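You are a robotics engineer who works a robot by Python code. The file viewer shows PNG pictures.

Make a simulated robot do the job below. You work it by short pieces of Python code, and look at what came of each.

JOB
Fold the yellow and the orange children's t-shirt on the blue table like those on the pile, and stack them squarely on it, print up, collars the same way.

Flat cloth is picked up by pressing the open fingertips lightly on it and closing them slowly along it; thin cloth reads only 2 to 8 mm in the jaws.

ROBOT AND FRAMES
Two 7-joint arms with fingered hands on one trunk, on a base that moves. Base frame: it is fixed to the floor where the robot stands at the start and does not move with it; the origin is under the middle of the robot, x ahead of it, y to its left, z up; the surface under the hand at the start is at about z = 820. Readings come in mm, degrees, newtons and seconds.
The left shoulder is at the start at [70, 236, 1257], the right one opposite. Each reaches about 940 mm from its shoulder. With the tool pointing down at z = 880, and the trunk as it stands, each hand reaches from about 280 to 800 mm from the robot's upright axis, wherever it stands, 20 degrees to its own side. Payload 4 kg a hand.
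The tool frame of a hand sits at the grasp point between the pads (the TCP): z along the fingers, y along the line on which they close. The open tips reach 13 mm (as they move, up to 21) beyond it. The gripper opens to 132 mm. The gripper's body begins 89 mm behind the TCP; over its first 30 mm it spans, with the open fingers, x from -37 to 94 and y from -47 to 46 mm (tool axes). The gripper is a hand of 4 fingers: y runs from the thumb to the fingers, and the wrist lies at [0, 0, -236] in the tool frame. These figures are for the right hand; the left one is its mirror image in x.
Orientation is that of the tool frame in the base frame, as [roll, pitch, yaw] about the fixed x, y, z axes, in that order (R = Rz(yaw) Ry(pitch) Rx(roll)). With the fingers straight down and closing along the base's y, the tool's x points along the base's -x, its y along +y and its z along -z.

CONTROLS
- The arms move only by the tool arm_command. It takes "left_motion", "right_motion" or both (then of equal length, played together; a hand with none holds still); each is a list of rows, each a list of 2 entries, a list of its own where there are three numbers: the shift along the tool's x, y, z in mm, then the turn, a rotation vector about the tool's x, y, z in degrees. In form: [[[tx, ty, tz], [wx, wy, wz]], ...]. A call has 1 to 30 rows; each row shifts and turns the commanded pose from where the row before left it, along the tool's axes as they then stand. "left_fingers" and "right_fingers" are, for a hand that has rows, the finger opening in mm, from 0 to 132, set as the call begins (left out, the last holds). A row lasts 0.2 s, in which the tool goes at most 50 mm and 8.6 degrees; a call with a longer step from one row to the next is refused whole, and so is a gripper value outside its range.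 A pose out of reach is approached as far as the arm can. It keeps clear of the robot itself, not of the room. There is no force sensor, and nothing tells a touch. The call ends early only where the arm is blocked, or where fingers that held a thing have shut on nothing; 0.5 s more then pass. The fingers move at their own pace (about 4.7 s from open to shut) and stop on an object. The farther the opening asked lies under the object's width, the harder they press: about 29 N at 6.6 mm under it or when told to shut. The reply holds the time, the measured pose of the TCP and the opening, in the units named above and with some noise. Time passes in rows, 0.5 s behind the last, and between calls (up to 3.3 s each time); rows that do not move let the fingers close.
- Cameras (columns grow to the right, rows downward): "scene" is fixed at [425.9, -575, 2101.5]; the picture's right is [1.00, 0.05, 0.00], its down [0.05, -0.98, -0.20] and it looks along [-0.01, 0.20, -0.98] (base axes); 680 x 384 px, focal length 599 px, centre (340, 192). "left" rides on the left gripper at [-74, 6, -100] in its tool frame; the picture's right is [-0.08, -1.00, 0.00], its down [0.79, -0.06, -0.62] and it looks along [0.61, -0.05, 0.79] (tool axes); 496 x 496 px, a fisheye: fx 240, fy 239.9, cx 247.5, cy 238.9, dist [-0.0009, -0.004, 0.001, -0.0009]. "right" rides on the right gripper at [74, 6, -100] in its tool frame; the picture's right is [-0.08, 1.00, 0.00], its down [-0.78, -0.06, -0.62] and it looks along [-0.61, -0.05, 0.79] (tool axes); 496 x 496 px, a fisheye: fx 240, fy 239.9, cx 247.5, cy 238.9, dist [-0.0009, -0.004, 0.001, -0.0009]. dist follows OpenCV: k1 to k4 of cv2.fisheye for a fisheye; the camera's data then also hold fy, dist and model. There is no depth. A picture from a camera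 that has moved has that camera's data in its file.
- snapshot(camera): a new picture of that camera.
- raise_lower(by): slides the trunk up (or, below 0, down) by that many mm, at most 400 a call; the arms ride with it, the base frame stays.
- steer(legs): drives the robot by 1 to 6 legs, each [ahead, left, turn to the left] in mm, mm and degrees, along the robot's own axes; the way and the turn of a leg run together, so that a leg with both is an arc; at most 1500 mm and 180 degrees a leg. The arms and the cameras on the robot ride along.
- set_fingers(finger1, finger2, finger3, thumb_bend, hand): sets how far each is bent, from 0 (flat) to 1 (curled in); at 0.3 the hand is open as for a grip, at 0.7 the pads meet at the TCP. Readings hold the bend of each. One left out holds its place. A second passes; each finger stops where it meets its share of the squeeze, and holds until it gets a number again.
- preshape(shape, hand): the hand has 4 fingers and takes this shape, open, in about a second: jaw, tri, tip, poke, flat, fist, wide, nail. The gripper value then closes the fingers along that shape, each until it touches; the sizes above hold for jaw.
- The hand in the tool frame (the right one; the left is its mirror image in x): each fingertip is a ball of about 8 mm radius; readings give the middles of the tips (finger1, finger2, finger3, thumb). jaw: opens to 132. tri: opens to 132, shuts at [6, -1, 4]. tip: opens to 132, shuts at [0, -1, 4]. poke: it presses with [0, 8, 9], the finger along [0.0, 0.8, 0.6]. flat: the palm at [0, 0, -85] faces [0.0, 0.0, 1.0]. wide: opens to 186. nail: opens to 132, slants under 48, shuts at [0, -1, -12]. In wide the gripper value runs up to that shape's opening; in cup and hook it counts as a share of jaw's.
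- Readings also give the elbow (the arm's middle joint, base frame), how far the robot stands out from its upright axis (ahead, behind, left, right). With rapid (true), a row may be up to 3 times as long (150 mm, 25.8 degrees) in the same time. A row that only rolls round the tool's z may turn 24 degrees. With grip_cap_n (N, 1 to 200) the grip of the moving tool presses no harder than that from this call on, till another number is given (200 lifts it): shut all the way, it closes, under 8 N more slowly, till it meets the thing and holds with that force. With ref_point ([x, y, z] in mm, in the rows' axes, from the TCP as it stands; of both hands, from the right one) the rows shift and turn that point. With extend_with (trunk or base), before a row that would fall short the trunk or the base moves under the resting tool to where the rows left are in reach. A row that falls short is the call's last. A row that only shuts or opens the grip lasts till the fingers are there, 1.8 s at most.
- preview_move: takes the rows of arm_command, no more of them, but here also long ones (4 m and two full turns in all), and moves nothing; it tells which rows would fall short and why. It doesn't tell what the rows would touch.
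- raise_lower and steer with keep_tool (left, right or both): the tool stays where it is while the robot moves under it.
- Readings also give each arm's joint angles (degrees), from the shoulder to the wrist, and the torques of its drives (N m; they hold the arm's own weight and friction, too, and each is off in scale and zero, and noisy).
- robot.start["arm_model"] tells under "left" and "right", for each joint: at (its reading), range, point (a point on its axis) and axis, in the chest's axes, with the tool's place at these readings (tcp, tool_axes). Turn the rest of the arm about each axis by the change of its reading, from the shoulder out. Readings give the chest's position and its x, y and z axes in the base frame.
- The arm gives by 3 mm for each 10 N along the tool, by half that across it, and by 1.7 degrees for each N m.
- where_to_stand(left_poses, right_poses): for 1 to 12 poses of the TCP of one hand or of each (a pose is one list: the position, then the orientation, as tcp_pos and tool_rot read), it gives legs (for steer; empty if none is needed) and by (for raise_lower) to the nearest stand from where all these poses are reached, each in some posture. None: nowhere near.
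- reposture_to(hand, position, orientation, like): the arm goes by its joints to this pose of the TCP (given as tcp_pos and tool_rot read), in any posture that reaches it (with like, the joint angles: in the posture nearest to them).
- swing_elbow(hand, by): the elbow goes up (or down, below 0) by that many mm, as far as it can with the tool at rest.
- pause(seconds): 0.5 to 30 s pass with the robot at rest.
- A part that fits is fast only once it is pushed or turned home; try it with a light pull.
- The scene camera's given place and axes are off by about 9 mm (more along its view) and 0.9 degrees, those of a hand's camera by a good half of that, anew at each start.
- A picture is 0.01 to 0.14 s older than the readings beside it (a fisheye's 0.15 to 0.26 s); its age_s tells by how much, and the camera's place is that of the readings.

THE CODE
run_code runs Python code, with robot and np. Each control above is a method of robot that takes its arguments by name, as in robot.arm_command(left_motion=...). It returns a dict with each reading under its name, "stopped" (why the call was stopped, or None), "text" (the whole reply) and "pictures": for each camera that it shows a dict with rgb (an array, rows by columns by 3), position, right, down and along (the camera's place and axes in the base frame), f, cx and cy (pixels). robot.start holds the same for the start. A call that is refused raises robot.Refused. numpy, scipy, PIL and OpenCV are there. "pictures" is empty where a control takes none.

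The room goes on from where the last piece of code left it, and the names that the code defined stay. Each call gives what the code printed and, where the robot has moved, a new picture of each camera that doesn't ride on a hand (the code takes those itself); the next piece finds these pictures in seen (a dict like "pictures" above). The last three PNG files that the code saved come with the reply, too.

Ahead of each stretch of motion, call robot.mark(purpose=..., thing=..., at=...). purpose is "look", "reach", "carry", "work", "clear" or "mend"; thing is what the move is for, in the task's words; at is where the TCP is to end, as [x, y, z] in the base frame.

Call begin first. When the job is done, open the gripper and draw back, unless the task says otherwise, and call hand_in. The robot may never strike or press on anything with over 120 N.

Request:
begin()

```text
The code runs in /workdir/runs/start0.
t: 0.0
left_tcp_pos: [482.2, -45.1, 1089.4]
left_tool_rot: [179.7, -0.3, 179.9]
left_width: 131.8
left_shape: jaw
left_bend: [0.3, 0.3, 0.3, 0.3]
left_fingertips: [[-23.2, 74.0, 5.3], [-0.3, 73.9, 4.8], [23.2, 74.2, 5.4], [-0.2, -76.7, 3.9]]
left_joint angles: [127.5, 2.1, -111.6, 94.0, -67.4, 36.2, -88.2]
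left_joint torques: [19.84, 3.65, 9.76, -3.02, -0.3, 0.14, -0.31]
left_elbow: [353.2, 219.0, 1460.0]
right_tcp_pos: [365.8, -565.2, 1088.4]
right_tool_rot: [-179.8, 0.1, -179.7]
right_width: 131.8
right_shape: jaw
right_bend: [0.3, 0.3, 0.3, 0.3]
right_fingertips: [[23.6, 74.1, 5.2], [0.1, 74.4, 4.8], [-23.2, 73.5, 4.4], [0.3, -74.8, 3.6]]
right_joint angles: [6.9, 126.6, -16.9, 108.0, -69.6, 31.5, 15.8]
right_joint torques: [8.19, 15.58, 6.8, -5.24, 0.04, 0.0, -0.08]
right_elbow: [76.0, -520.0, 1459.0]
trunk travel left (down, up): [-737.0, 203.0]
robot x, y, heading: [4.2, -3.6, -0.1]
stands out: [580.0, 290.0, 300.0, 650.0]
chest position: [3.6, -2.6, 1257.1]
chest axes: [[1.0, 0.0, -0.0028], [0.0, 1.0, 0.0021], [0.0028, -0.0021, 1.0]]
at 0 s; pictures: scene
```

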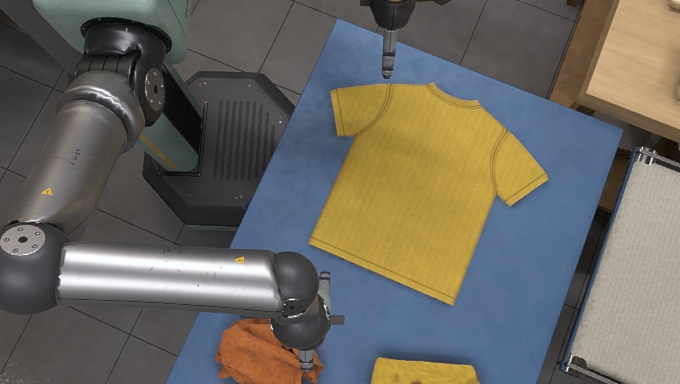

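```python
from PIL import Image
import cv2, json
print(robot.start.keys())
print(robot.start['arm_model'])
P={}
for c in ['scene','left','right']:
    r=robot.snapshot(camera=c)
    p=r['pictures'][c]; P[c]=p
    print(c,{k:v for k,v in p.items() if k!='rgb'})
    im=Image.fromarray(p['rgb']); im=im.resize((im.width*2,im.height*2),Image.LANCZOS); im.save(f'{c}.png')
```

```text
dict_keys(['stopped', 'text', 't', 'left_tcp_pos', 'left_tool_rot', 'left_width', 'left_shape', 'left_bend', 'left_fingertips', 'left_joint angles', 'left_joint torques', 'left_elbow', 'right_tcp_pos', 'right_tool_rot', 'right_width', 'right_shape', 'right_bend', 'right_fingertips', 'right_joint angles', 'right_joint torques', 'right_elbow', 'trunk travel left (down, up)', 'robot x, y, heading', 'stands out', 'chest position', 'chest axes', 'pictures', 'arm_model'])
{'left': {'at': [127.51, 2.11, -111.64, 94.0, -67.37, 36.16, -88.25], 'range': [[-66.0, 170.0], [-23.0, 147.0], [-147.0, 147.0], [2.0, 144.0], [-84.0, 84.0], [-115.0, 115.0], [-172.0, 172.0]], 'point': [[66.5, 164.9, 0.1], [66.5, 238.1, 0.0], [149.0, 242.1, 63.6], [349.2, 222.2, 203.6], [429.6, -39.2, 135.0], [475.9, -40.7, 71.7], [475.9, -40.7, 16.7]], 'axis': [[0.0, -1.0, 0.0021], [-0.6111, 0.0016, 0.7915], [-0.791, -0.038, -0.6106], [0.5573, 0.367, -0.7448], [-0.8067, 0.027, -0.5904], [0.033, 0.9995, 0.0005], [-0.0005, -0.0005, 1.0]], 'slides': [False, False, False, False, False, False, False], 'tcp': [476.0, -40.6, -164.7], 'tool_axes': [[-1.0, 0.0024, -0.0005], [0.0024, 1.0, 0.0005], [0.0005, 0.0005, -1.0]]}, 'right': {'at': [6.91, 126.58, -16.87, 107.97, -69.63, 31.46, 15.79], 'range': [[-66.0, 170.0], [-23.0, 147.0], [-147.0, 147.0], [2.0, 144.0], [-84.0, 84.0], [-115.0, 115.0], [-172.0, 172.0]], 'point': [[66.5, -159.6, 0.8],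 [66.5, -232.9, 0.9], [58.9, -316.5, 62.8], [71.8, -516.8, 203.4], [346.1, -519.3, 138.6], [357.9, -559.1, 72.0], [358.4, -559.5, 17.0]], 'axis': [[0.0, -1.0, 0.0021], [-0.9924, -0.0002, -0.123], [-0.0733, -0.8018, 0.5931], [0.1934, 0.572, 0.7972], [0.232, -0.8161, 0.5293], [0.961, 0.2765, 0.0051], [0.0073, -0.007, -0.9999]], 'slides': [False, False, False, False, False, False, False], 'tcp': [359.7, -560.8, -164.3], 'tool_axes': [[-1.0, -0.0045, -0.0073], [-0.0045, 1.0, -0.007], [0.0073, -0.007, -0.9999]]}}
scene {'position': array([ 425.9, -575. , 2101.5]), 'right': array([0.9987, 0.0509, 0.    ]), 'down': array([ 0.0499, -0.9777, -0.2039]), 'along': array([-0.0104,  0.2036, -0.979 ]), 'f': 599.1, 'cx': 340.0, 'cy': 192.0, 'age_s': 0.049}
left {'position': array([ 555.8,  -40.3, 1189.8]), 'right': array([ 0.0737, -0.9973, -0.0047]), 'down': array([-0.7818, -0.0607,  0.6206]), 'along': array([-0.6192, -0.0421, -0.7841]), 'f': 240.0, 'cx': 247.5, 'cy': 238.9, 'fy': 239.9, 'dist': array([-0.0009, -0.004 ,  0.001 , -0.0009]), 'model': 'fisheye', 'age_s': 0.213}
right {'position': array([ 292.6, -559.3, 1187.7]), 'right': array([ 0.0745,  0.9972, -0.003 ]), 'down': array([ 0.7841, -0.0567,  0.618 ]), 'along': array([ 0.6161, -0.0483, -0.7861]), 'f': 240.0, 'cx': 247.5, 'cy': 238.9, 'fy': 239.9, 'dist': array([-0.0009, -0.004 ,  0.001 , -0.0009]), 'model': 'fisheye', 'age_s': 0.194}
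at 0 s; pictures: scene.png, left.png, right.png
```

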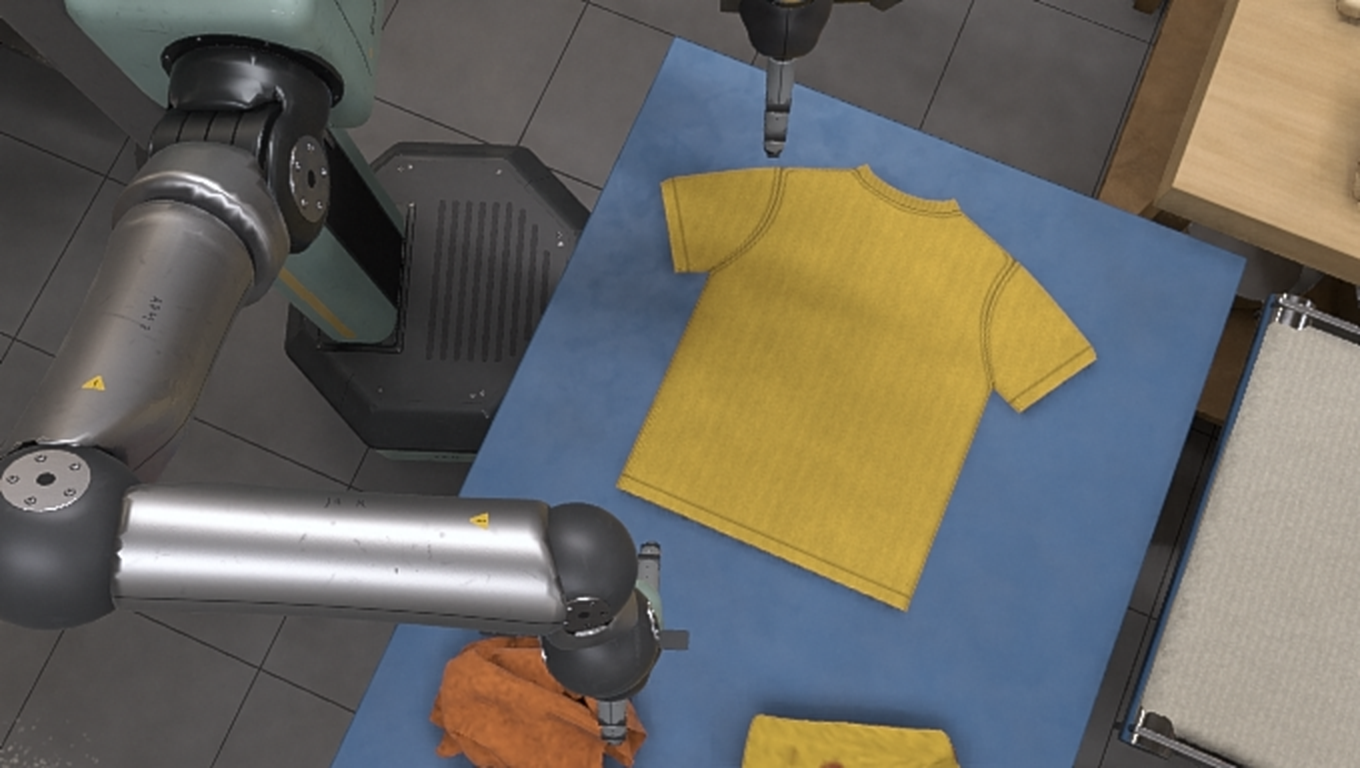

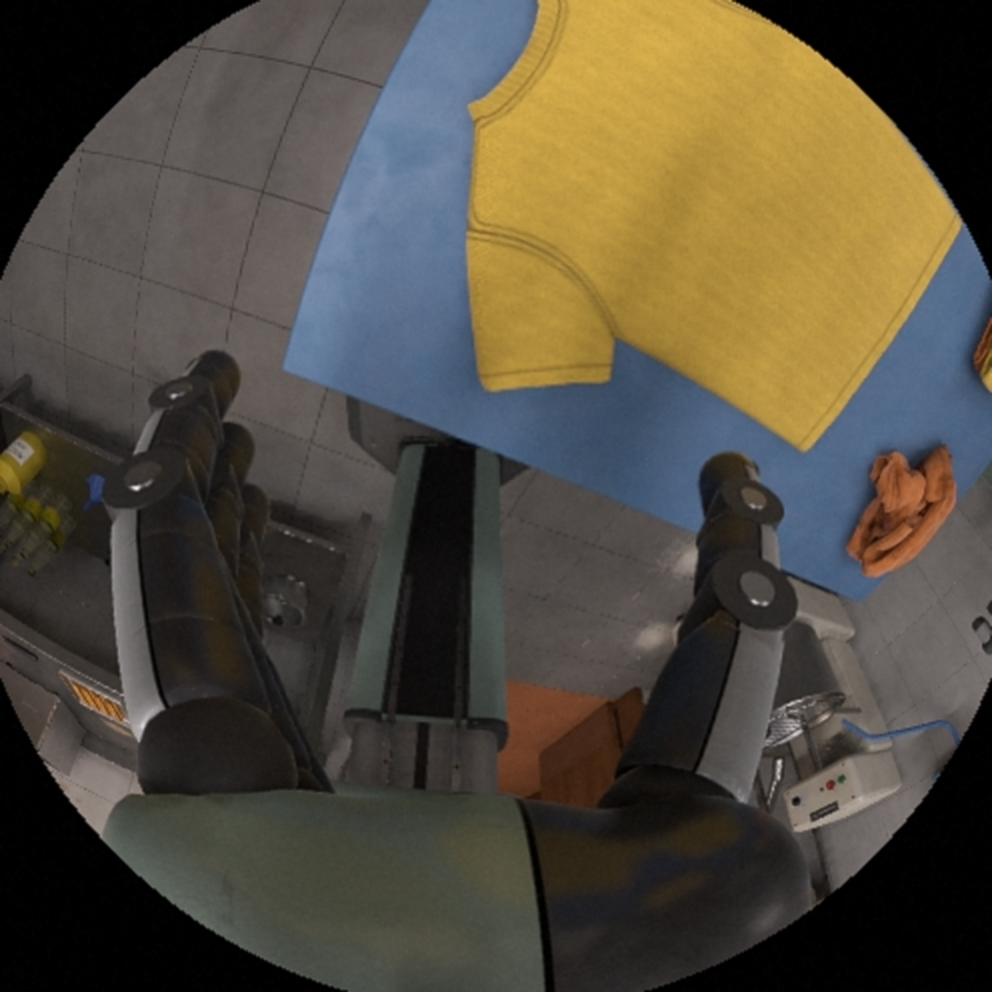

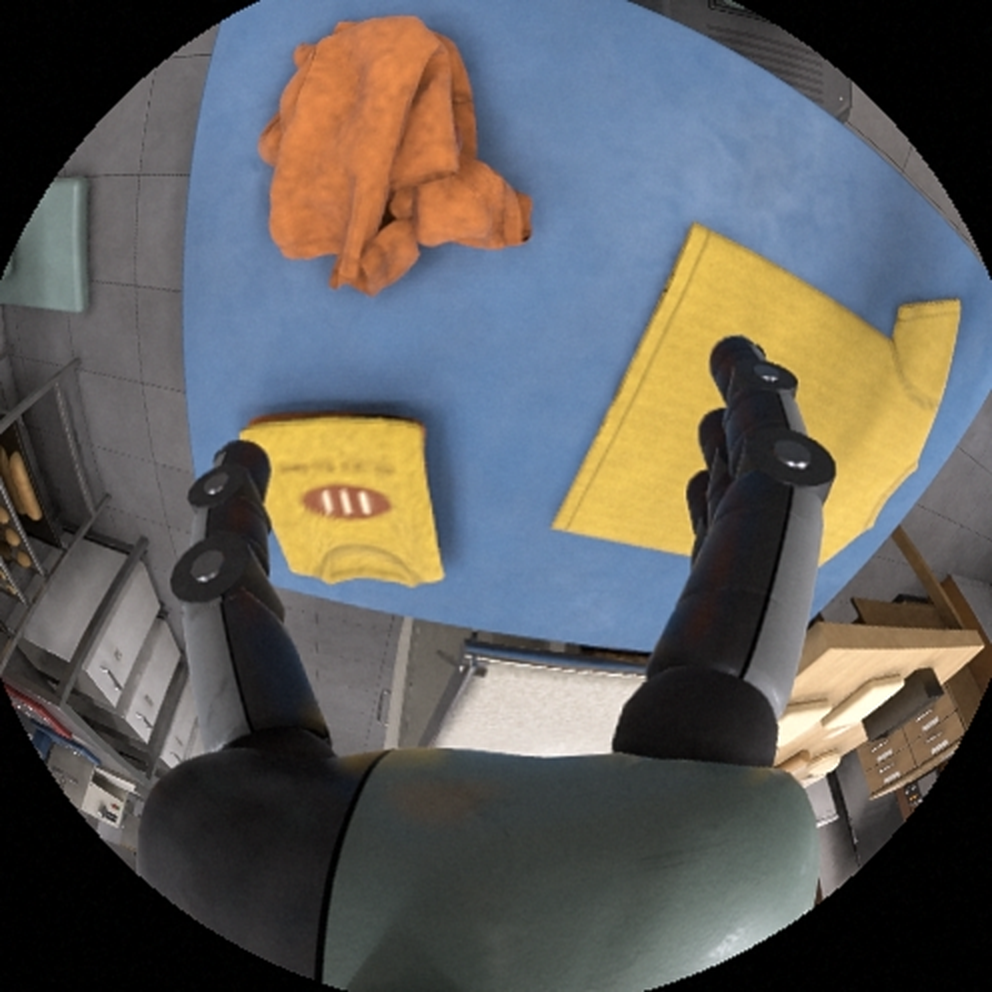

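```python
from scipy.spatial.transform import Rotation as Rot
from PIL import ImageDraw
ZT=820.
def proj(p,X):
    X=np.asarray(X,float); d=X-np.array(p['position'])
    x=d@np.array(p['right']); y=d@np.array(p['down']); z=d@np.array(p['along'])
    if p.get('model')=='fisheye':
        r=np.hypot(x,y); th=np.arctan2(r,z); k=p['dist']
        td=th*(1+k[0]*th**2+k[1]*th**4+k[2]*th**6+k[3]*th**8)
        s=td/np.maximum(r,1e-9)
        return np.stack([p['cx']+p['f']*x*s,p['cy']+p['fy']*y*s],-1)
    return np.stack([p['cx']+p['f']*x/z,p['cy']+p['f']*y/z],-1)
def ray(p,u,v):
    if p.get('model')=='fisheye':
        a=(u-p['cx'])/p['f']; b=(v-p['cy'])/p['fy']; td=np.hypot(a,b); th=td; k=p['dist']
        for i in range(10): th=td/(1+k[0]*th**2+k[1]*th**4+k[2]*th**6+k[3]*th**8)
        s=np.sin(th)/max(td,1e-9); d=np.array([a*s,b*s,np.cos(th)])
    else: d=np.array([(u-p['cx'])/p['f'],(v-p['cy'])/p['f'],1])
    d=d[0]*np.array(p['right'])+d[1]*np.array(p['down'])+d[2]*np.array(p['along'])
    return d/np.linalg.norm(d)
def hit(p,u,v,z=None):
    z=ZT if z is None else z
    d=ray(p,u,v); o=np.array(p['position']); return o+d*(z-o[2])/d[2]
def top(p,x0,x1,y0,y1,z=None,s=1.0,grid=100,name=None):
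    # right=+x, up=+y
    z=ZT if z is None else z
    xs=np.arange(x0,x1,1/s); ys=np.arange(y1,y0,-1/s)
    X,Y=np.meshgrid(xs,ys); uv=proj(p,np.stack([X,Y,np.full_like(X,z)],-1)).astype(np.float32)
    im=cv2.remap(p['rgb'],uv[...,0],uv[...,1],cv2.INTER_CUBIC)
    I=Image.fromarray(im); D=ImageDraw.Draw(I,'RGBA')
    if grid:
        for x in np.arange(np.ceil(x0/grid)*grid,x1,grid):
            D.line([((x-x0)*s,0),((x-x0)*s,I.height)],fill=(255,255,255,70)); D.text(((x-x0)*s+2,2),f'{x:.0f}',fill=(255,255,255,255))
        for y in np.arange(np.ceil(y0/grid)*grid,y1,grid):
            D.line([(0,(y1-y)*s),(I.width,(y1-y)*s)],fill=(255,255,255,70)); D.text((2,(y1-y)*s+2),f'{y:.0f}',fill=(255,255,255,255))
    if name: I.save(name)
    return I
for c in P: top(P[c],0,1150,-1150,200,s=0.8,name=c+'.png')
for n,(u,v) in dict(c1=(338,18.5),c2=(622.5,130)).items(): print(n,hit(P['scene'],u,v))
print(hit(P['left'],142,185))
```

```text
c1 [386.63788258 102.80110065 820.        ]
c2 [1035.09637543 -135.14724248  820.        ]
[372.48032906 138.23741479 820.        ]
at 0 s; pictures: scene.png, left.png, right.png
```

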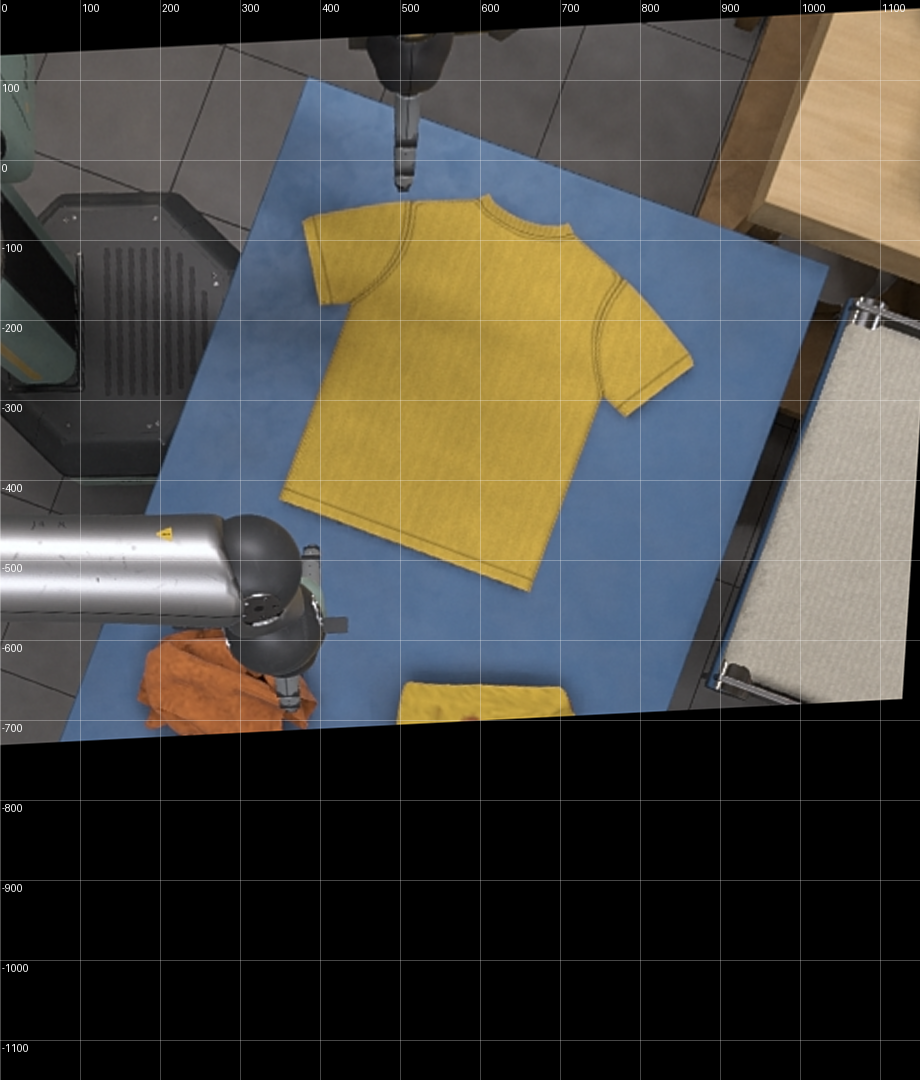

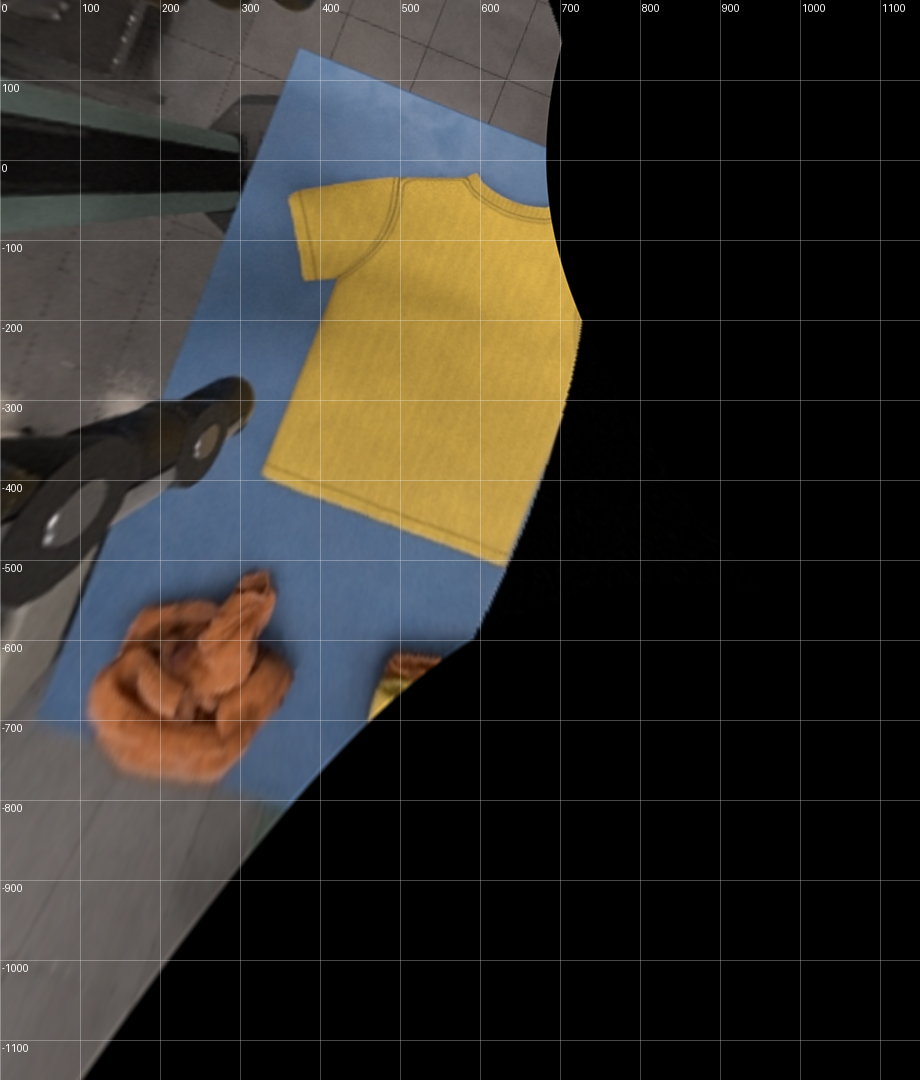

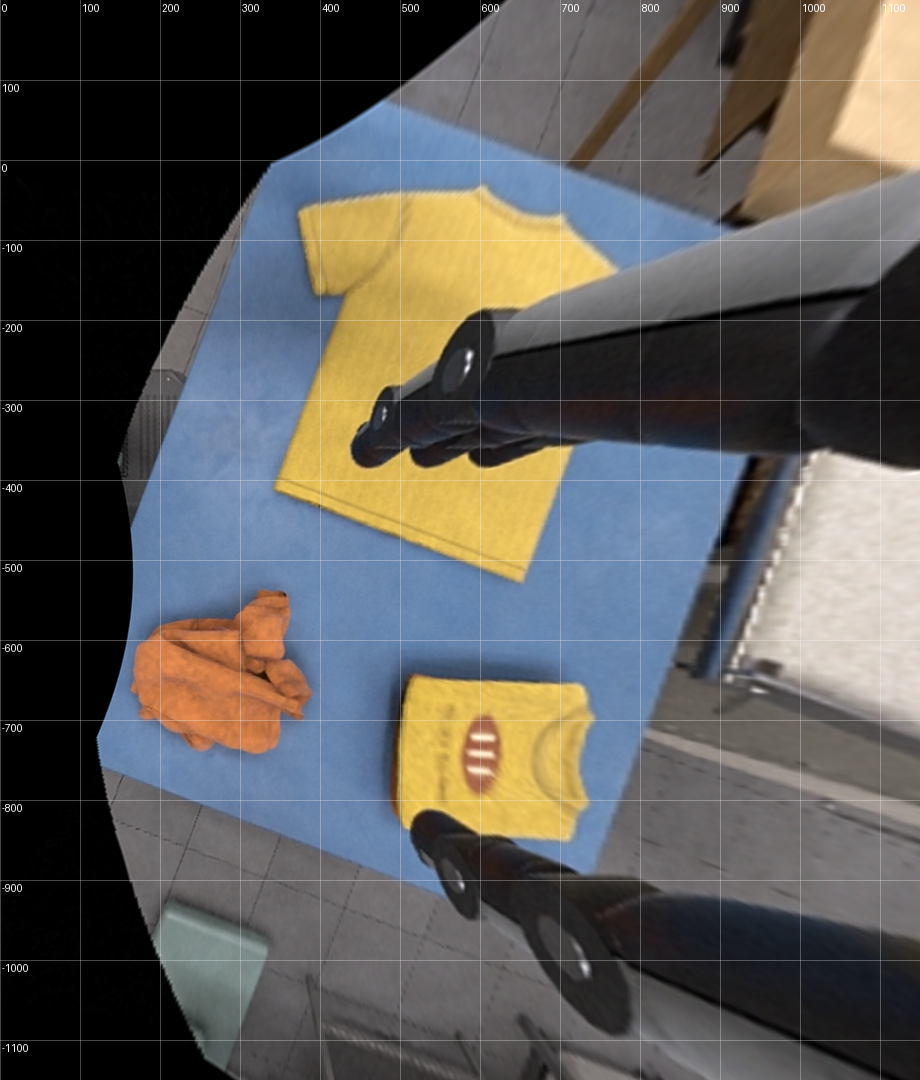

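```python
def avg(c,n=4):
    ps=[robot.snapshot(camera=c)['pictures'][c] for i in range(n)]
    p=dict(ps[-1]); p['rgb']=np.mean([q['rgb'].astype(float) for q in ps],0).round().astype(np.uint8)
    for k in ['position','right','down','along']: p[k]=np.mean([q[k] for q in ps],0)
    p['name']=c
    return p
def crop(p,u0,u1,v0,v1,s=4,name=None,grid=0):
    I=Image.fromarray(p['rgb'][v0:v1,u0:u1]); I=I.resize((I.width*s,I.height*s),Image.BICUBIC)
    if grid:
        D=ImageDraw.Draw(I,'RGBA')
        for u in range(-(-u0//grid)*grid,u1,grid):
            D.line([((u-u0+.5)*s,0),((u-u0+.5)*s,I.height)],fill=(255,255,255,60)); D.text(((u-u0+.5)*s+2,2),str(u))
        for v in range(-(-v0//grid)*grid,v1,grid):
            D.line([(0,(v-v0+.5)*s),(I.width,(v-v0+.5)*s)],fill=(255,255,255,60)); D.text((2,(v-v0+.5)*s+2),str(v))
    if name: I.save(name)
    return I
P0={c:avg(c,6) for c in ['scene','left','right']}
crop(P0['right'],100,240,190,310,8,'a.png',10)
crop(P0['right'],120,280,0,160,7,'b.png')
crop(P0['left'],400,496,140,310,7,'c.png')
```

```text
at 0 s; pictures: a.png, b.png, c.png
```

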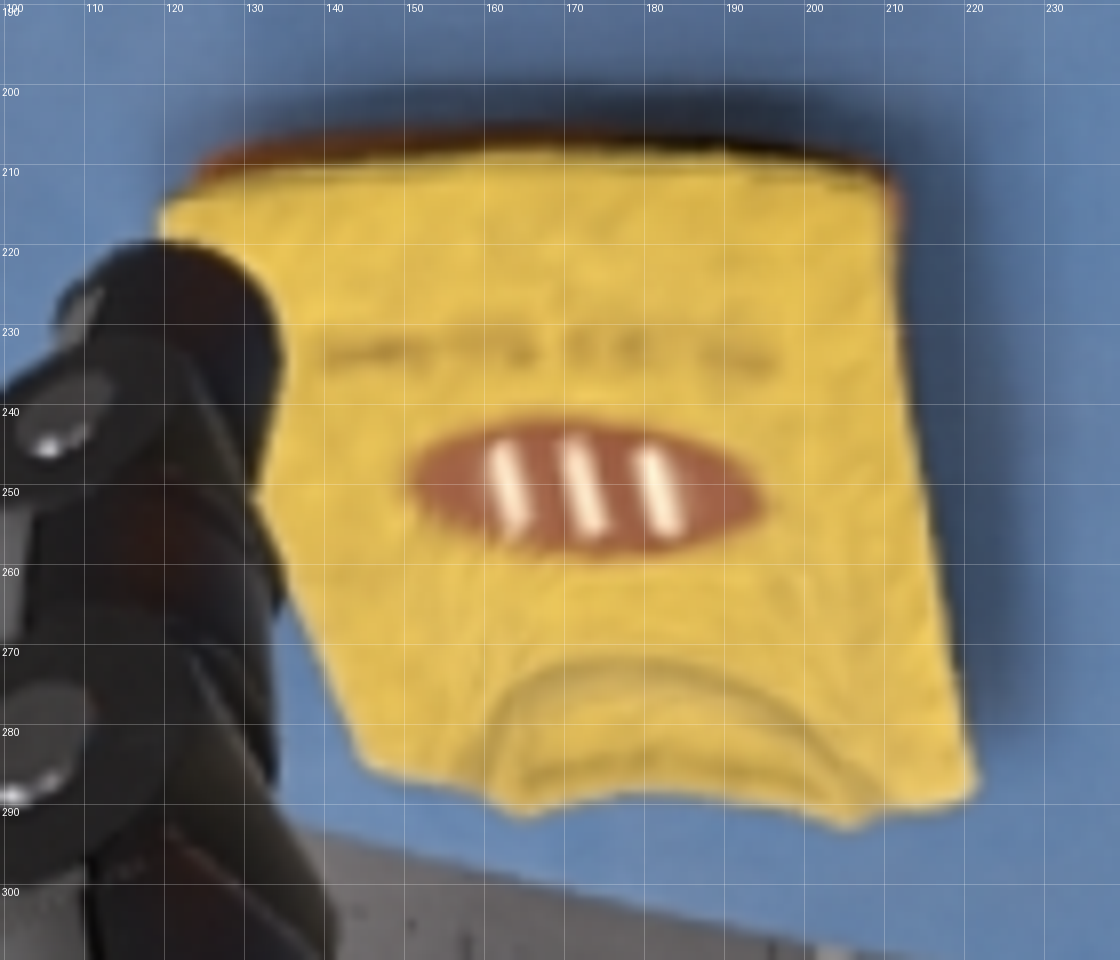

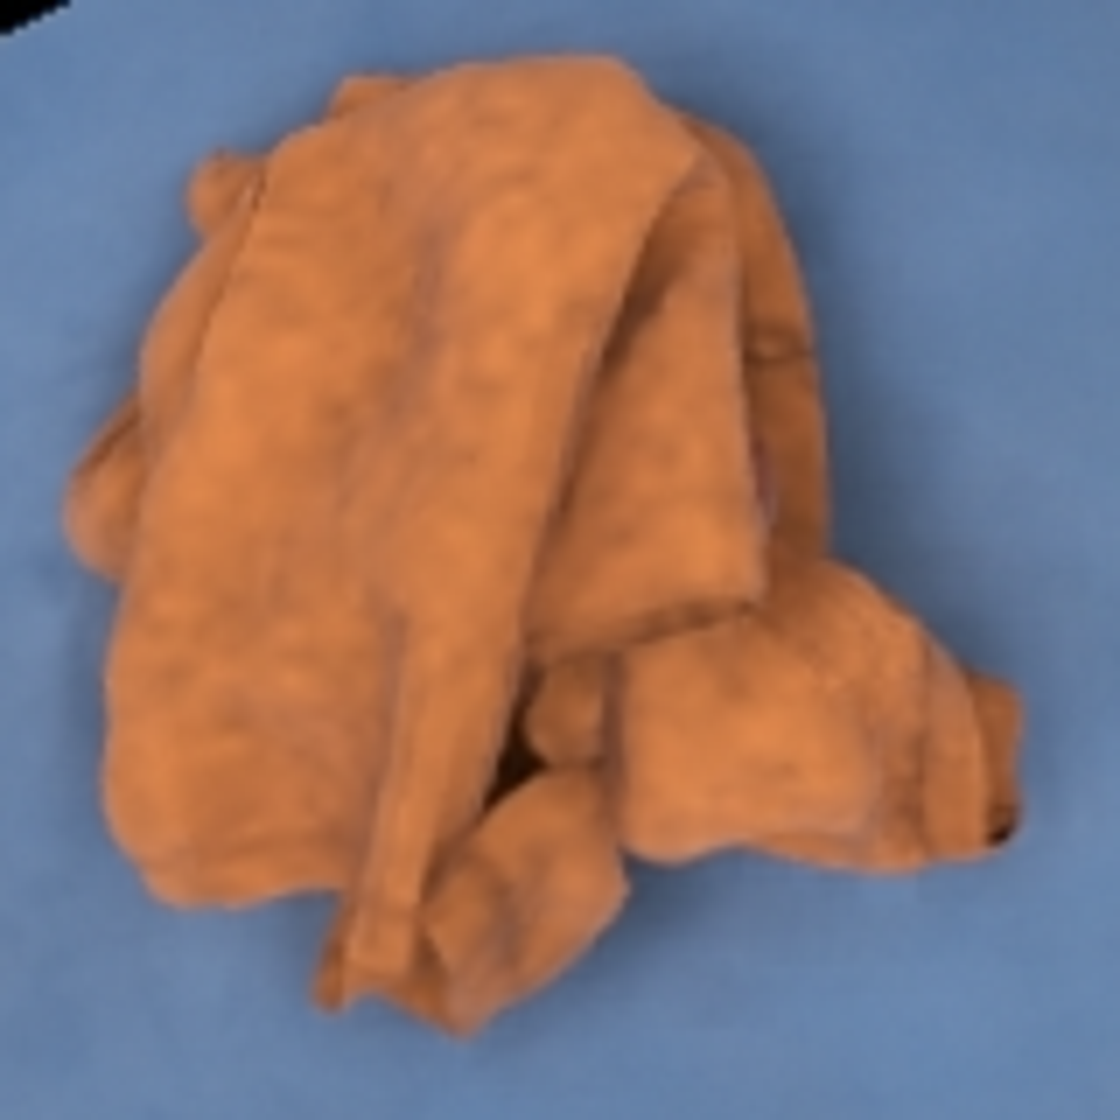

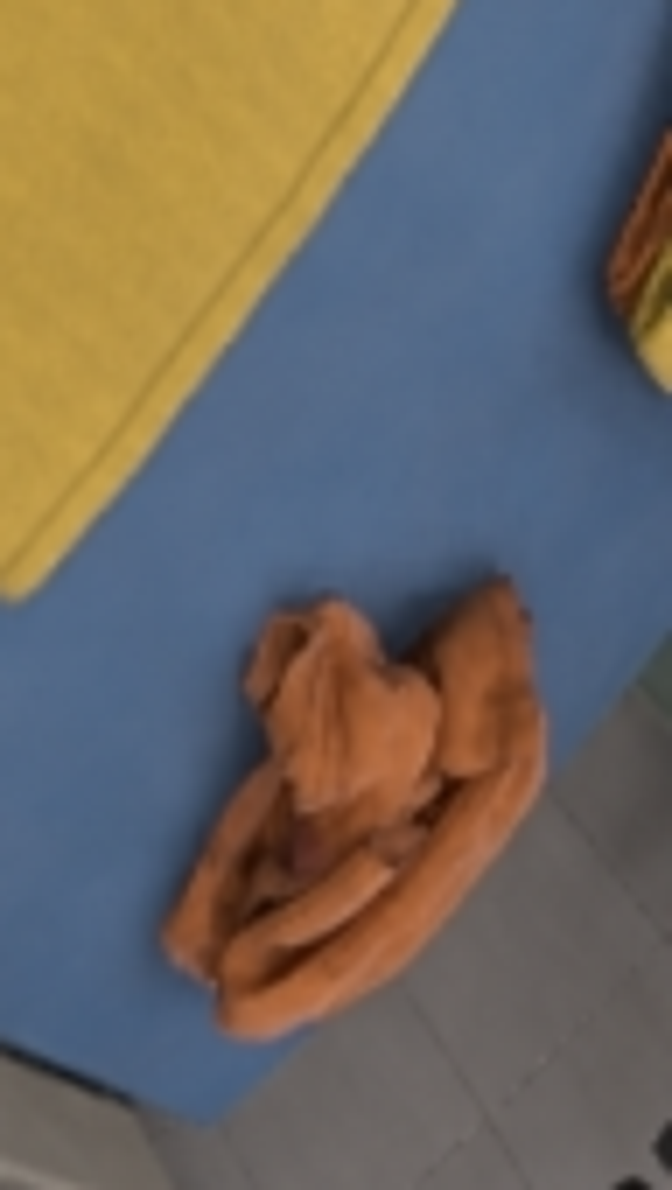

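```python
def Rm(rpy): return Rot.from_euler('xyz',rpy,degrees=True).as_matrix()
S=robot.start
def tips(r,h):
    return np.array(r[h+'_tcp_pos'])+np.array(r[h+'_fingertips'])@Rm(r[h+'_tool_rot']).T
def sphere_outline(p,c,rad=8):
    d=c-np.array(p['position']); d/=np.linalg.norm(d); a=np.cross(d,[0.3,0.2,1]); a/=np.linalg.norm(a); b=np.cross(d,a)
    t=np.linspace(0,2*np.pi,40)[:,None]
    return proj(p,c+rad*(np.cos(t)*a+np.sin(t)*b))
def overlay(p,cs,s=3,name='a.png',box=None):
    u0,u1,v0,v1=box or (0,p['rgb'].shape[1],0,p['rgb'].shape[0])
    I=crop(p,u0,u1,v0,v1,s); I=Image.fromarray((255*(np.array(I)/255)**0.7).astype(np.uint8)); D=ImageDraw.Draw(I)
    for c in cs:
        o=(sphere_outline(p,c)-[u0,v0]+.5)*s; D.line([tuple(q) for q in o],fill=(255,0,0))
    I.save(name)
overlay(P0['left'],tips(S,'left'),4,'a.png',(50,420,150,330))
overlay(P0['right'],tips(S,'right'),4,'b.png',(70,440,150,330))
overlay(P0['scene'],list(tips(S,'right'))+list(tips(S,'left')),4,'c.png',(270,430,0,384))
```

```text
at 0 s; pictures: a.png, b.png, c.png
```

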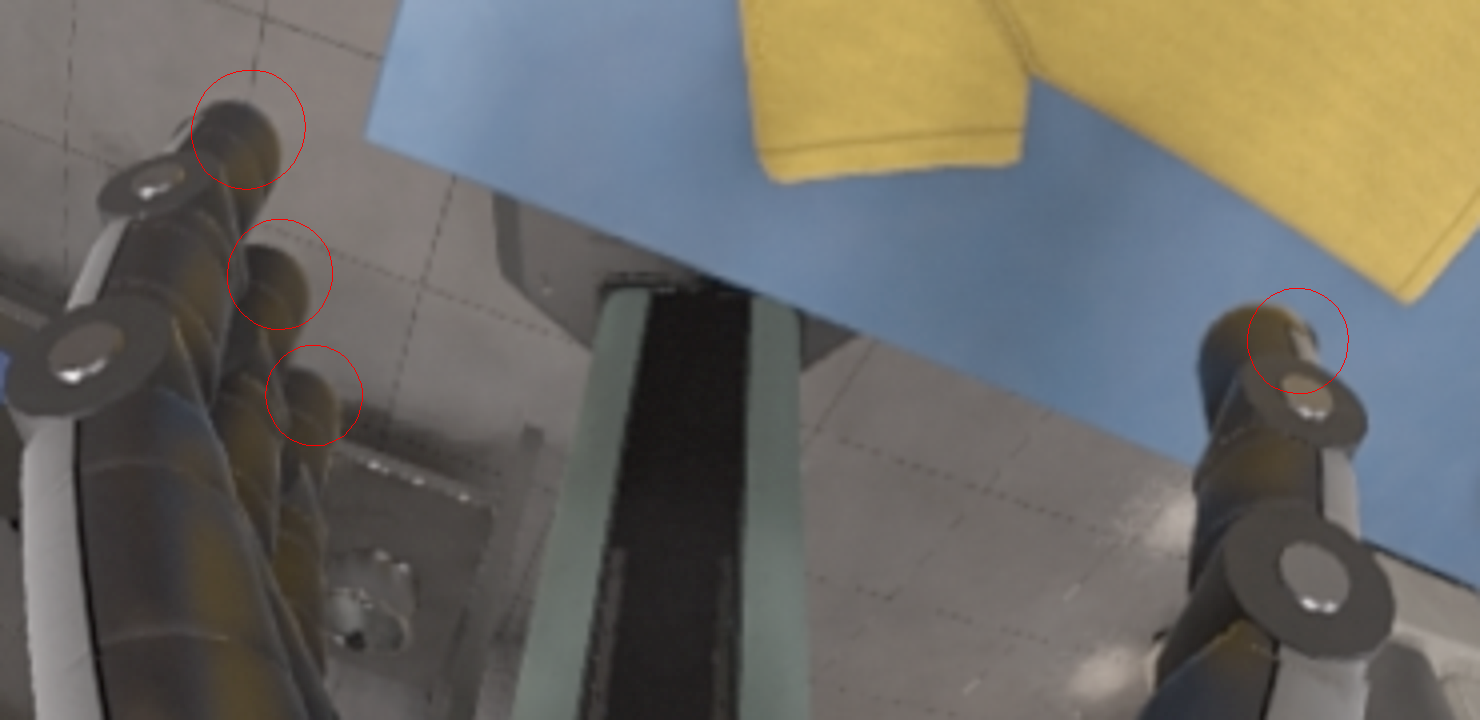

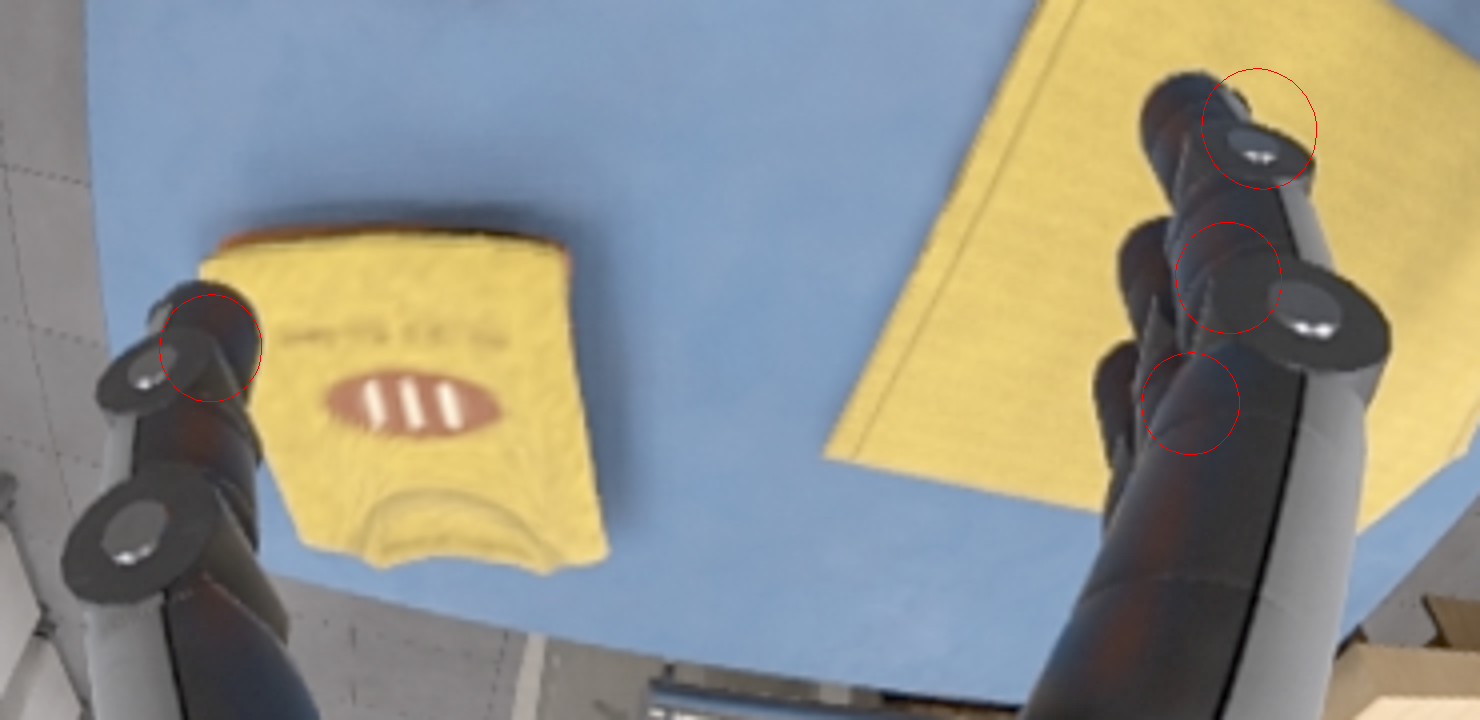

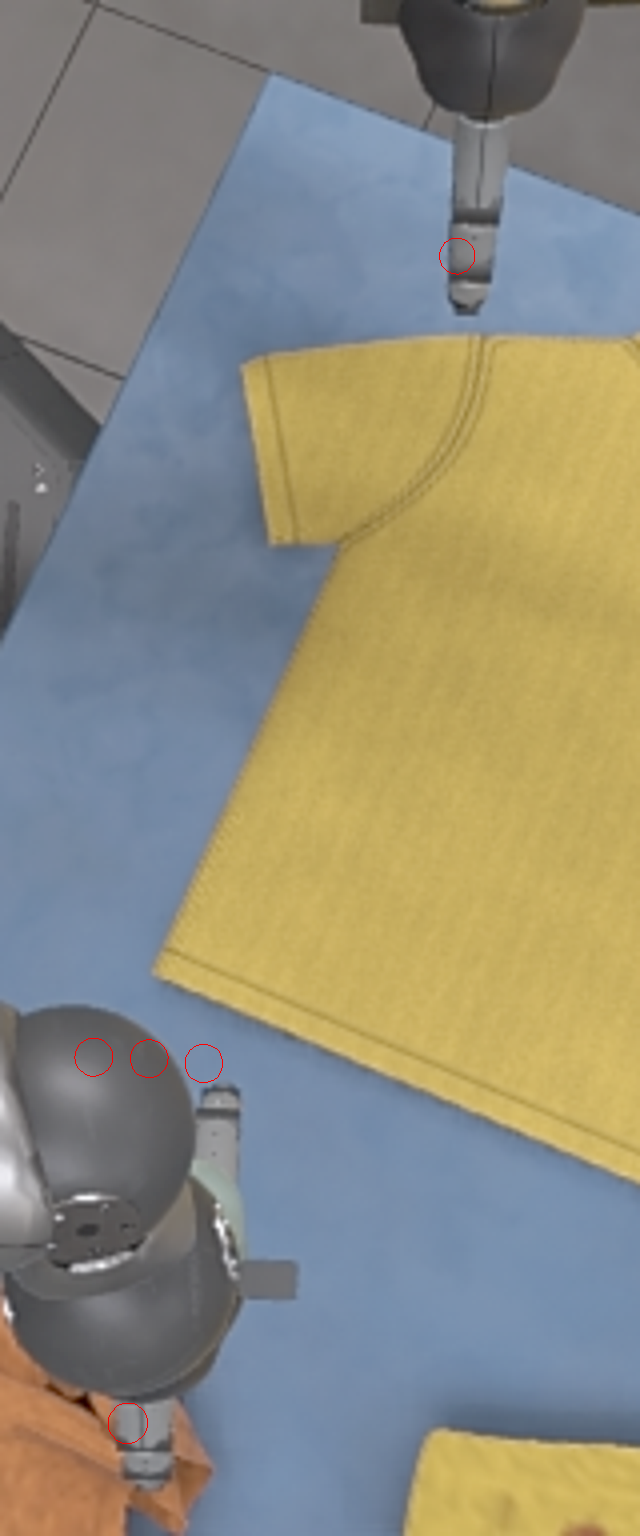

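```python
from scipy.optimize import least_squares
CAL={c:np.zeros(6) for c in ['scene','left','right']}
def corr(p,x):
    M=np.stack([p['right'],p['down'],p['along']],1)
    U,_,Vt=np.linalg.svd(M); M=U@Vt
    q=dict(p); q['position']=np.array(p['position'])+M@x[:3]
    M=M@Rot.from_rotvec(x[3:],degrees=True).as_matrix()
    q['right'],q['down'],q['along']=M.T
    return q
def C(p): return corr(p,CAL[p['name']])
h2=lambda d:{k:(np.array(v)+.5)/2-.5 for k,v in d.items()}
VIEWS=[(P0['scene'],h2(dict(snt=(662,181),snb=(675,272),an=(711,273),hn=(617,487),hf=(906,611),af=(993,391),sfb=(1021,412),sft=(1098,357),cn=(866,164),cf=(957,200),T1=(676,36),T2=(1246,260)))),
(P0['left'],h2(dict(snt=(486,392),snb=(611,380),an=(616,338),hn=(806,452),cn=(468,104),T1=(283,370),T3=(860,600)))),
(P0['right'],h2(dict(snt=(961,300),snb=(900,304),an=(892,342),hn=(696,223),hf=(552,528),cn=(918,467),cf=(873,526))))]
c4=lambda uv,o:(np.array(uv)/4-.5+np.array(o))
TIPOBS=[(P0['left'],S,'left',{0:c4((232,148),(50,150)),1:c4((262,290),(50,150)),2:c4((297,408),(50,150)),3:c4((1255,358),(50,150))},1.2),
(P0['right'],S,'right',{0:c4((1192,120),(70,150)),1:c4((1163,264),(70,150)),2:c4((1133,384),(70,150)),3:c4((205,335),(70,150))},1.2),
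(P0['scene'],S,'right',{2:c4((220,1102),(270,0)),3:c4((146,1468),(270,0))},1.8),
(P0['scene'],S,'left',{3:c4((467,297),(270,0))},1.8)]
def bundle(verbose=True,zprior=(820,5)):
    names=sorted({k for _,d in VIEWS for k in d}); 
    X0=[]
    for n in names:
        X0.append(np.mean([hit(p,*d[n])[:2] for p,d in VIEWS if n in d],0))
    nv=len(VIEWS)
    def un(x):
        cal={c:x[6*i:6*i+6] for i,c in enumerate(['scene','left','right'])}
        return cal,x[18],x[19:23],x[23:23+6*nv].reshape(-1,6),x[23+6*nv:].reshape(-1,2)
    def f(x,pr=False):
        cal,z,vis,ev,X=un(x); r=[(z-zprior[0])/zprior[1]]
        r+=list(cal['scene']/[5,5,8,.6,.6,.6])+list(cal['left']/[3,3,3,.35,.35,.35])+list(cal['right']/[3,3,3,.35,.35,.35])+list(vis/3)
        for (p,d),e in zip(VIEWS,ev):
            if p['name']=='scene': r+=list(e*100)
            else: r+=list(e/[2,2,2,.3,.3,.3])
            q=corr(corr(p,cal[p['name']]),e)
            for n,uv in d.items():
                er=proj(q,[*X[names.index(n)],z+(0 if n[0]=='T' else 2)])-uv; r+=list(er/0.7)
                if pr: print(p['name'],n,er.round(1),end='; ')
        for p,rd,h,d,sg in TIPOBS:
            q=corr(p,cal[p['name']])
            for i,uv in d.items():
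                t=np.array(rd[h+'_fingertips'][i])+([0,vis[0],vis[1]] if i<3 else [0,vis[2],vis[3]])
                er=proj(q,np.array(rd[h+'_tcp_pos'])+Rm(rd[h+'_tool_rot'])@t)-uv; r+=list(er/sg)
                if pr: print(p['name'],h,i,er.round(1),end='; ')
        return np.array(r)
    x=np.r_[np.zeros(18),820,np.zeros(4+6*nv),np.ravel(X0)]
    s=least_squares(f,x); cal,z,vis,ev,X=un(s.x)
    if verbose: f(s.x,True); print('\ncost',s.cost,'z',z,'vis',vis.round(1)); print({k:v.round(2) for k,v in cal.items()}); print(ev.round(1))
    return cal,z,{n:X[i] for i,n in enumerate(names)}
cal,z,F=bundle()
print({k:v.round(0) for k,v in F.items()})
```

```text
scene snt [-0.5  0.4]; scene snb [-0.1  0. ]; scene an [-0.  -0.8]; scene hn [-0.1 -0.4]; scene hf [0.2 0.3]; scene af [-0. -0.]; scene sfb [-0.  0.]; scene sft [-0.  0.]; scene cn [0.2 0.3]; scene cf [-0.4 -0.2]; scene T1 [0.5 0.2]; scene T2 [-0. -0.]; left snt [-0.3 -0.7]; left snb [-0.1  0.2]; left an [ 0.7 -0.4]; left hn [0.3 0.1]; left cn [-0.2  0.3]; left T1 [-0.1  0.4]; left T3 [0. 0.]; right snt [-0.1 -0.4]; right snb [-0.1  0.4]; right an [ 0.3 -0.6]; right hn [-0.1  0.1]; right hf [ 0.3 -0.3]; right cn [-0.2  0.2]; right cf [-0.4  0.5]; left left 0 [-0.1  0.1]; left left 1 [ 0.4 -0.2]; left left 2 [ 0.1 -0.2]; left left 3 [0.1 0.1]; right right 0 [-0.3 -0.4]; right right 1 [ 0.9 -0. ]; right right 2 [0.3 0.7]; right right 3 [-0.2  0. ]; scene right 2 [0.4 1.5]; scene right 3 [ 0.2 -0.7]; scene left 3 [ 0.7 -0.4]; 
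cost 15.387170315563885 z 820.8939646268419 vis [-1.8  2.2  0.2  1.7]
{'scene': array([-0.2 , -2.93,  0.91,  0.77, -0.37,  0.29]), 'left': array([ 4.69, -2.95, -0.83,  0.23,  0.53, -0.18]), 'right': array([ 4.79,  1.08, -5.11, -0.04,  0.12,  0.05])}
[[-0.  -0.   0.   0.  -0.   0. ]
 [ 0.5 -0.6 -1.2  0.1  0.3 -0.2]
 [-0.4 -0.7  0.4  0.1 -0.1  0. ]]
{'T1': array([379., 128.]), 'T2': array([1027., -117.]), 'T3': array([  65., -711.]), 'af': array([ 743., -280.]), 'an': array([ 430., -158.]), 'cf': array([704., -61.]), 'cn': array([602., -23.]), 'hf': array([ 650., -521.]), 'hn': array([ 340., -404.]), 'sfb': array([ 773., -302.]), 'sft': array([ 858., -237.]), 'snb': array([ 390., -161.]), 'snt': array([369., -54.])}
at 0 s; pictures: none, as the robot has not moved
```

```python
CAL.update(cal); ZT=820.5
TH=-20.6
RT=Rot.from_euler('z',TH,degrees=True).as_matrix()
def W(u,v,z=0): return RT@np.array([u,v,z],float)
def T(X): 
    X=np.array(X,float)
    if X.shape[-1]==2: return X@RT[:2,:2]
    return X@RT
def tt(p,u0=280,u1=1040,v0=-680,v1=300,z=None,s=1.0,grid=50,name=None,marks=None,gam=1.0):
    # table view: up = +u (away from robot), left = +v
    z=ZT if z is None else z; q=C(p)
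    us=u1-np.arange(int((u1-u0)*s))/s; vs=v1-np.arange(int((v1-v0)*s))/s
    V,U=np.meshgrid(vs,us); X=np.stack([U,V,np.full_like(U,z)],-1)@RT.T
    uv=proj(q,X).astype(np.float32)
    im=cv2.remap(p['rgb'],uv[...,0],uv[...,1],cv2.INTER_CUBIC)
    if gam!=1: im=(255*(im/255)**gam).astype(np.uint8)
    I=Image.fromarray(im); D=ImageDraw.Draw(I,'RGBA')
    if grid:
        for u in np.arange(np.ceil(u0/grid)*grid,u1,grid):
            D.line([(0,(u1-u)*s),(I.width,(u1-u)*s)],fill=(255,255,255,50)); D.text((2,(u1-u)*s+1),f'{u:.0f}',fill=(255,255,255,255))
        for v in np.arange(np.ceil(v0/grid)*grid,v1,grid):
            D.line([((v1-v)*s,0),((v1-v)*s,I.height)],fill=(255,255,255,50)); D.text(((v1-v)*s+2,1),f'{v:.0f}',fill=(255,255,255,255))
    for m in (marks or []):
        x,y=(v1-m[1])*s,(u1-m[0])*s; D.ellipse([x-4,y-4,x+4,y+4],outline=(255,0,0,255))
    if name: I.save(name)
    return I
def tri(obs):
    A=np.zeros((3,3)); b=np.zeros(3); L=[]
    for p,uv in obs:
        q=C(p); d=ray(q,*uv); M=np.eye(3)-np.outer(d,d); A+=M; b+=M@q['position']; L.append((M,q['position']))
    X=np.linalg.solve(A,b); return X,[round(float(np.linalg.norm(M@(X-o))),1) for M,o in L]
print({k:T(v).round(0) for k,v in F.items()})
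tt(P0['scene'],s=1.3,name='a.png')
crop(P0['scene'],360,500,340,384,8,'b.png',10)
for o in [[(P0['scene'],(378,357.5)),(P0['right'],(209.5,212))],[(P0['scene'],(474,365.5)),(P0['right'],(221.5,288))],[(P0['scene'],(417,381)),(P0['right'],(195.5,252.5))]]:
    X,e=tri(o); print(X.round(0),T(X).round(0),e)
```

```text
{'T1': array([309., 253.]), 'T2': array([1002.,  252.]), 'T3': array([ 311., -642.]), 'af': array([794.,  -1.]), 'an': array([459.,   4.]), 'cf': array([680., 191.]), 'cn': array([571., 190.]), 'hf': array([ 792., -259.]), 'hn': array([ 460., -258.]), 'sfb': array([830., -11.]), 'sft': array([887.,  80.]), 'snb': array([422., -13.]), 'snt': array([365.,  79.])}
[ 495. -633.  853.] [ 686. -418.  853.] [0.7, 0.7]
[ 687. -640.  855.] [ 868. -357.  855.] [1.2, 1.2]
[ 574. -673.  864.] [ 774. -428.  864.] [0.2, 0.2]
at 0 s; pictures: a.png, b.png
```

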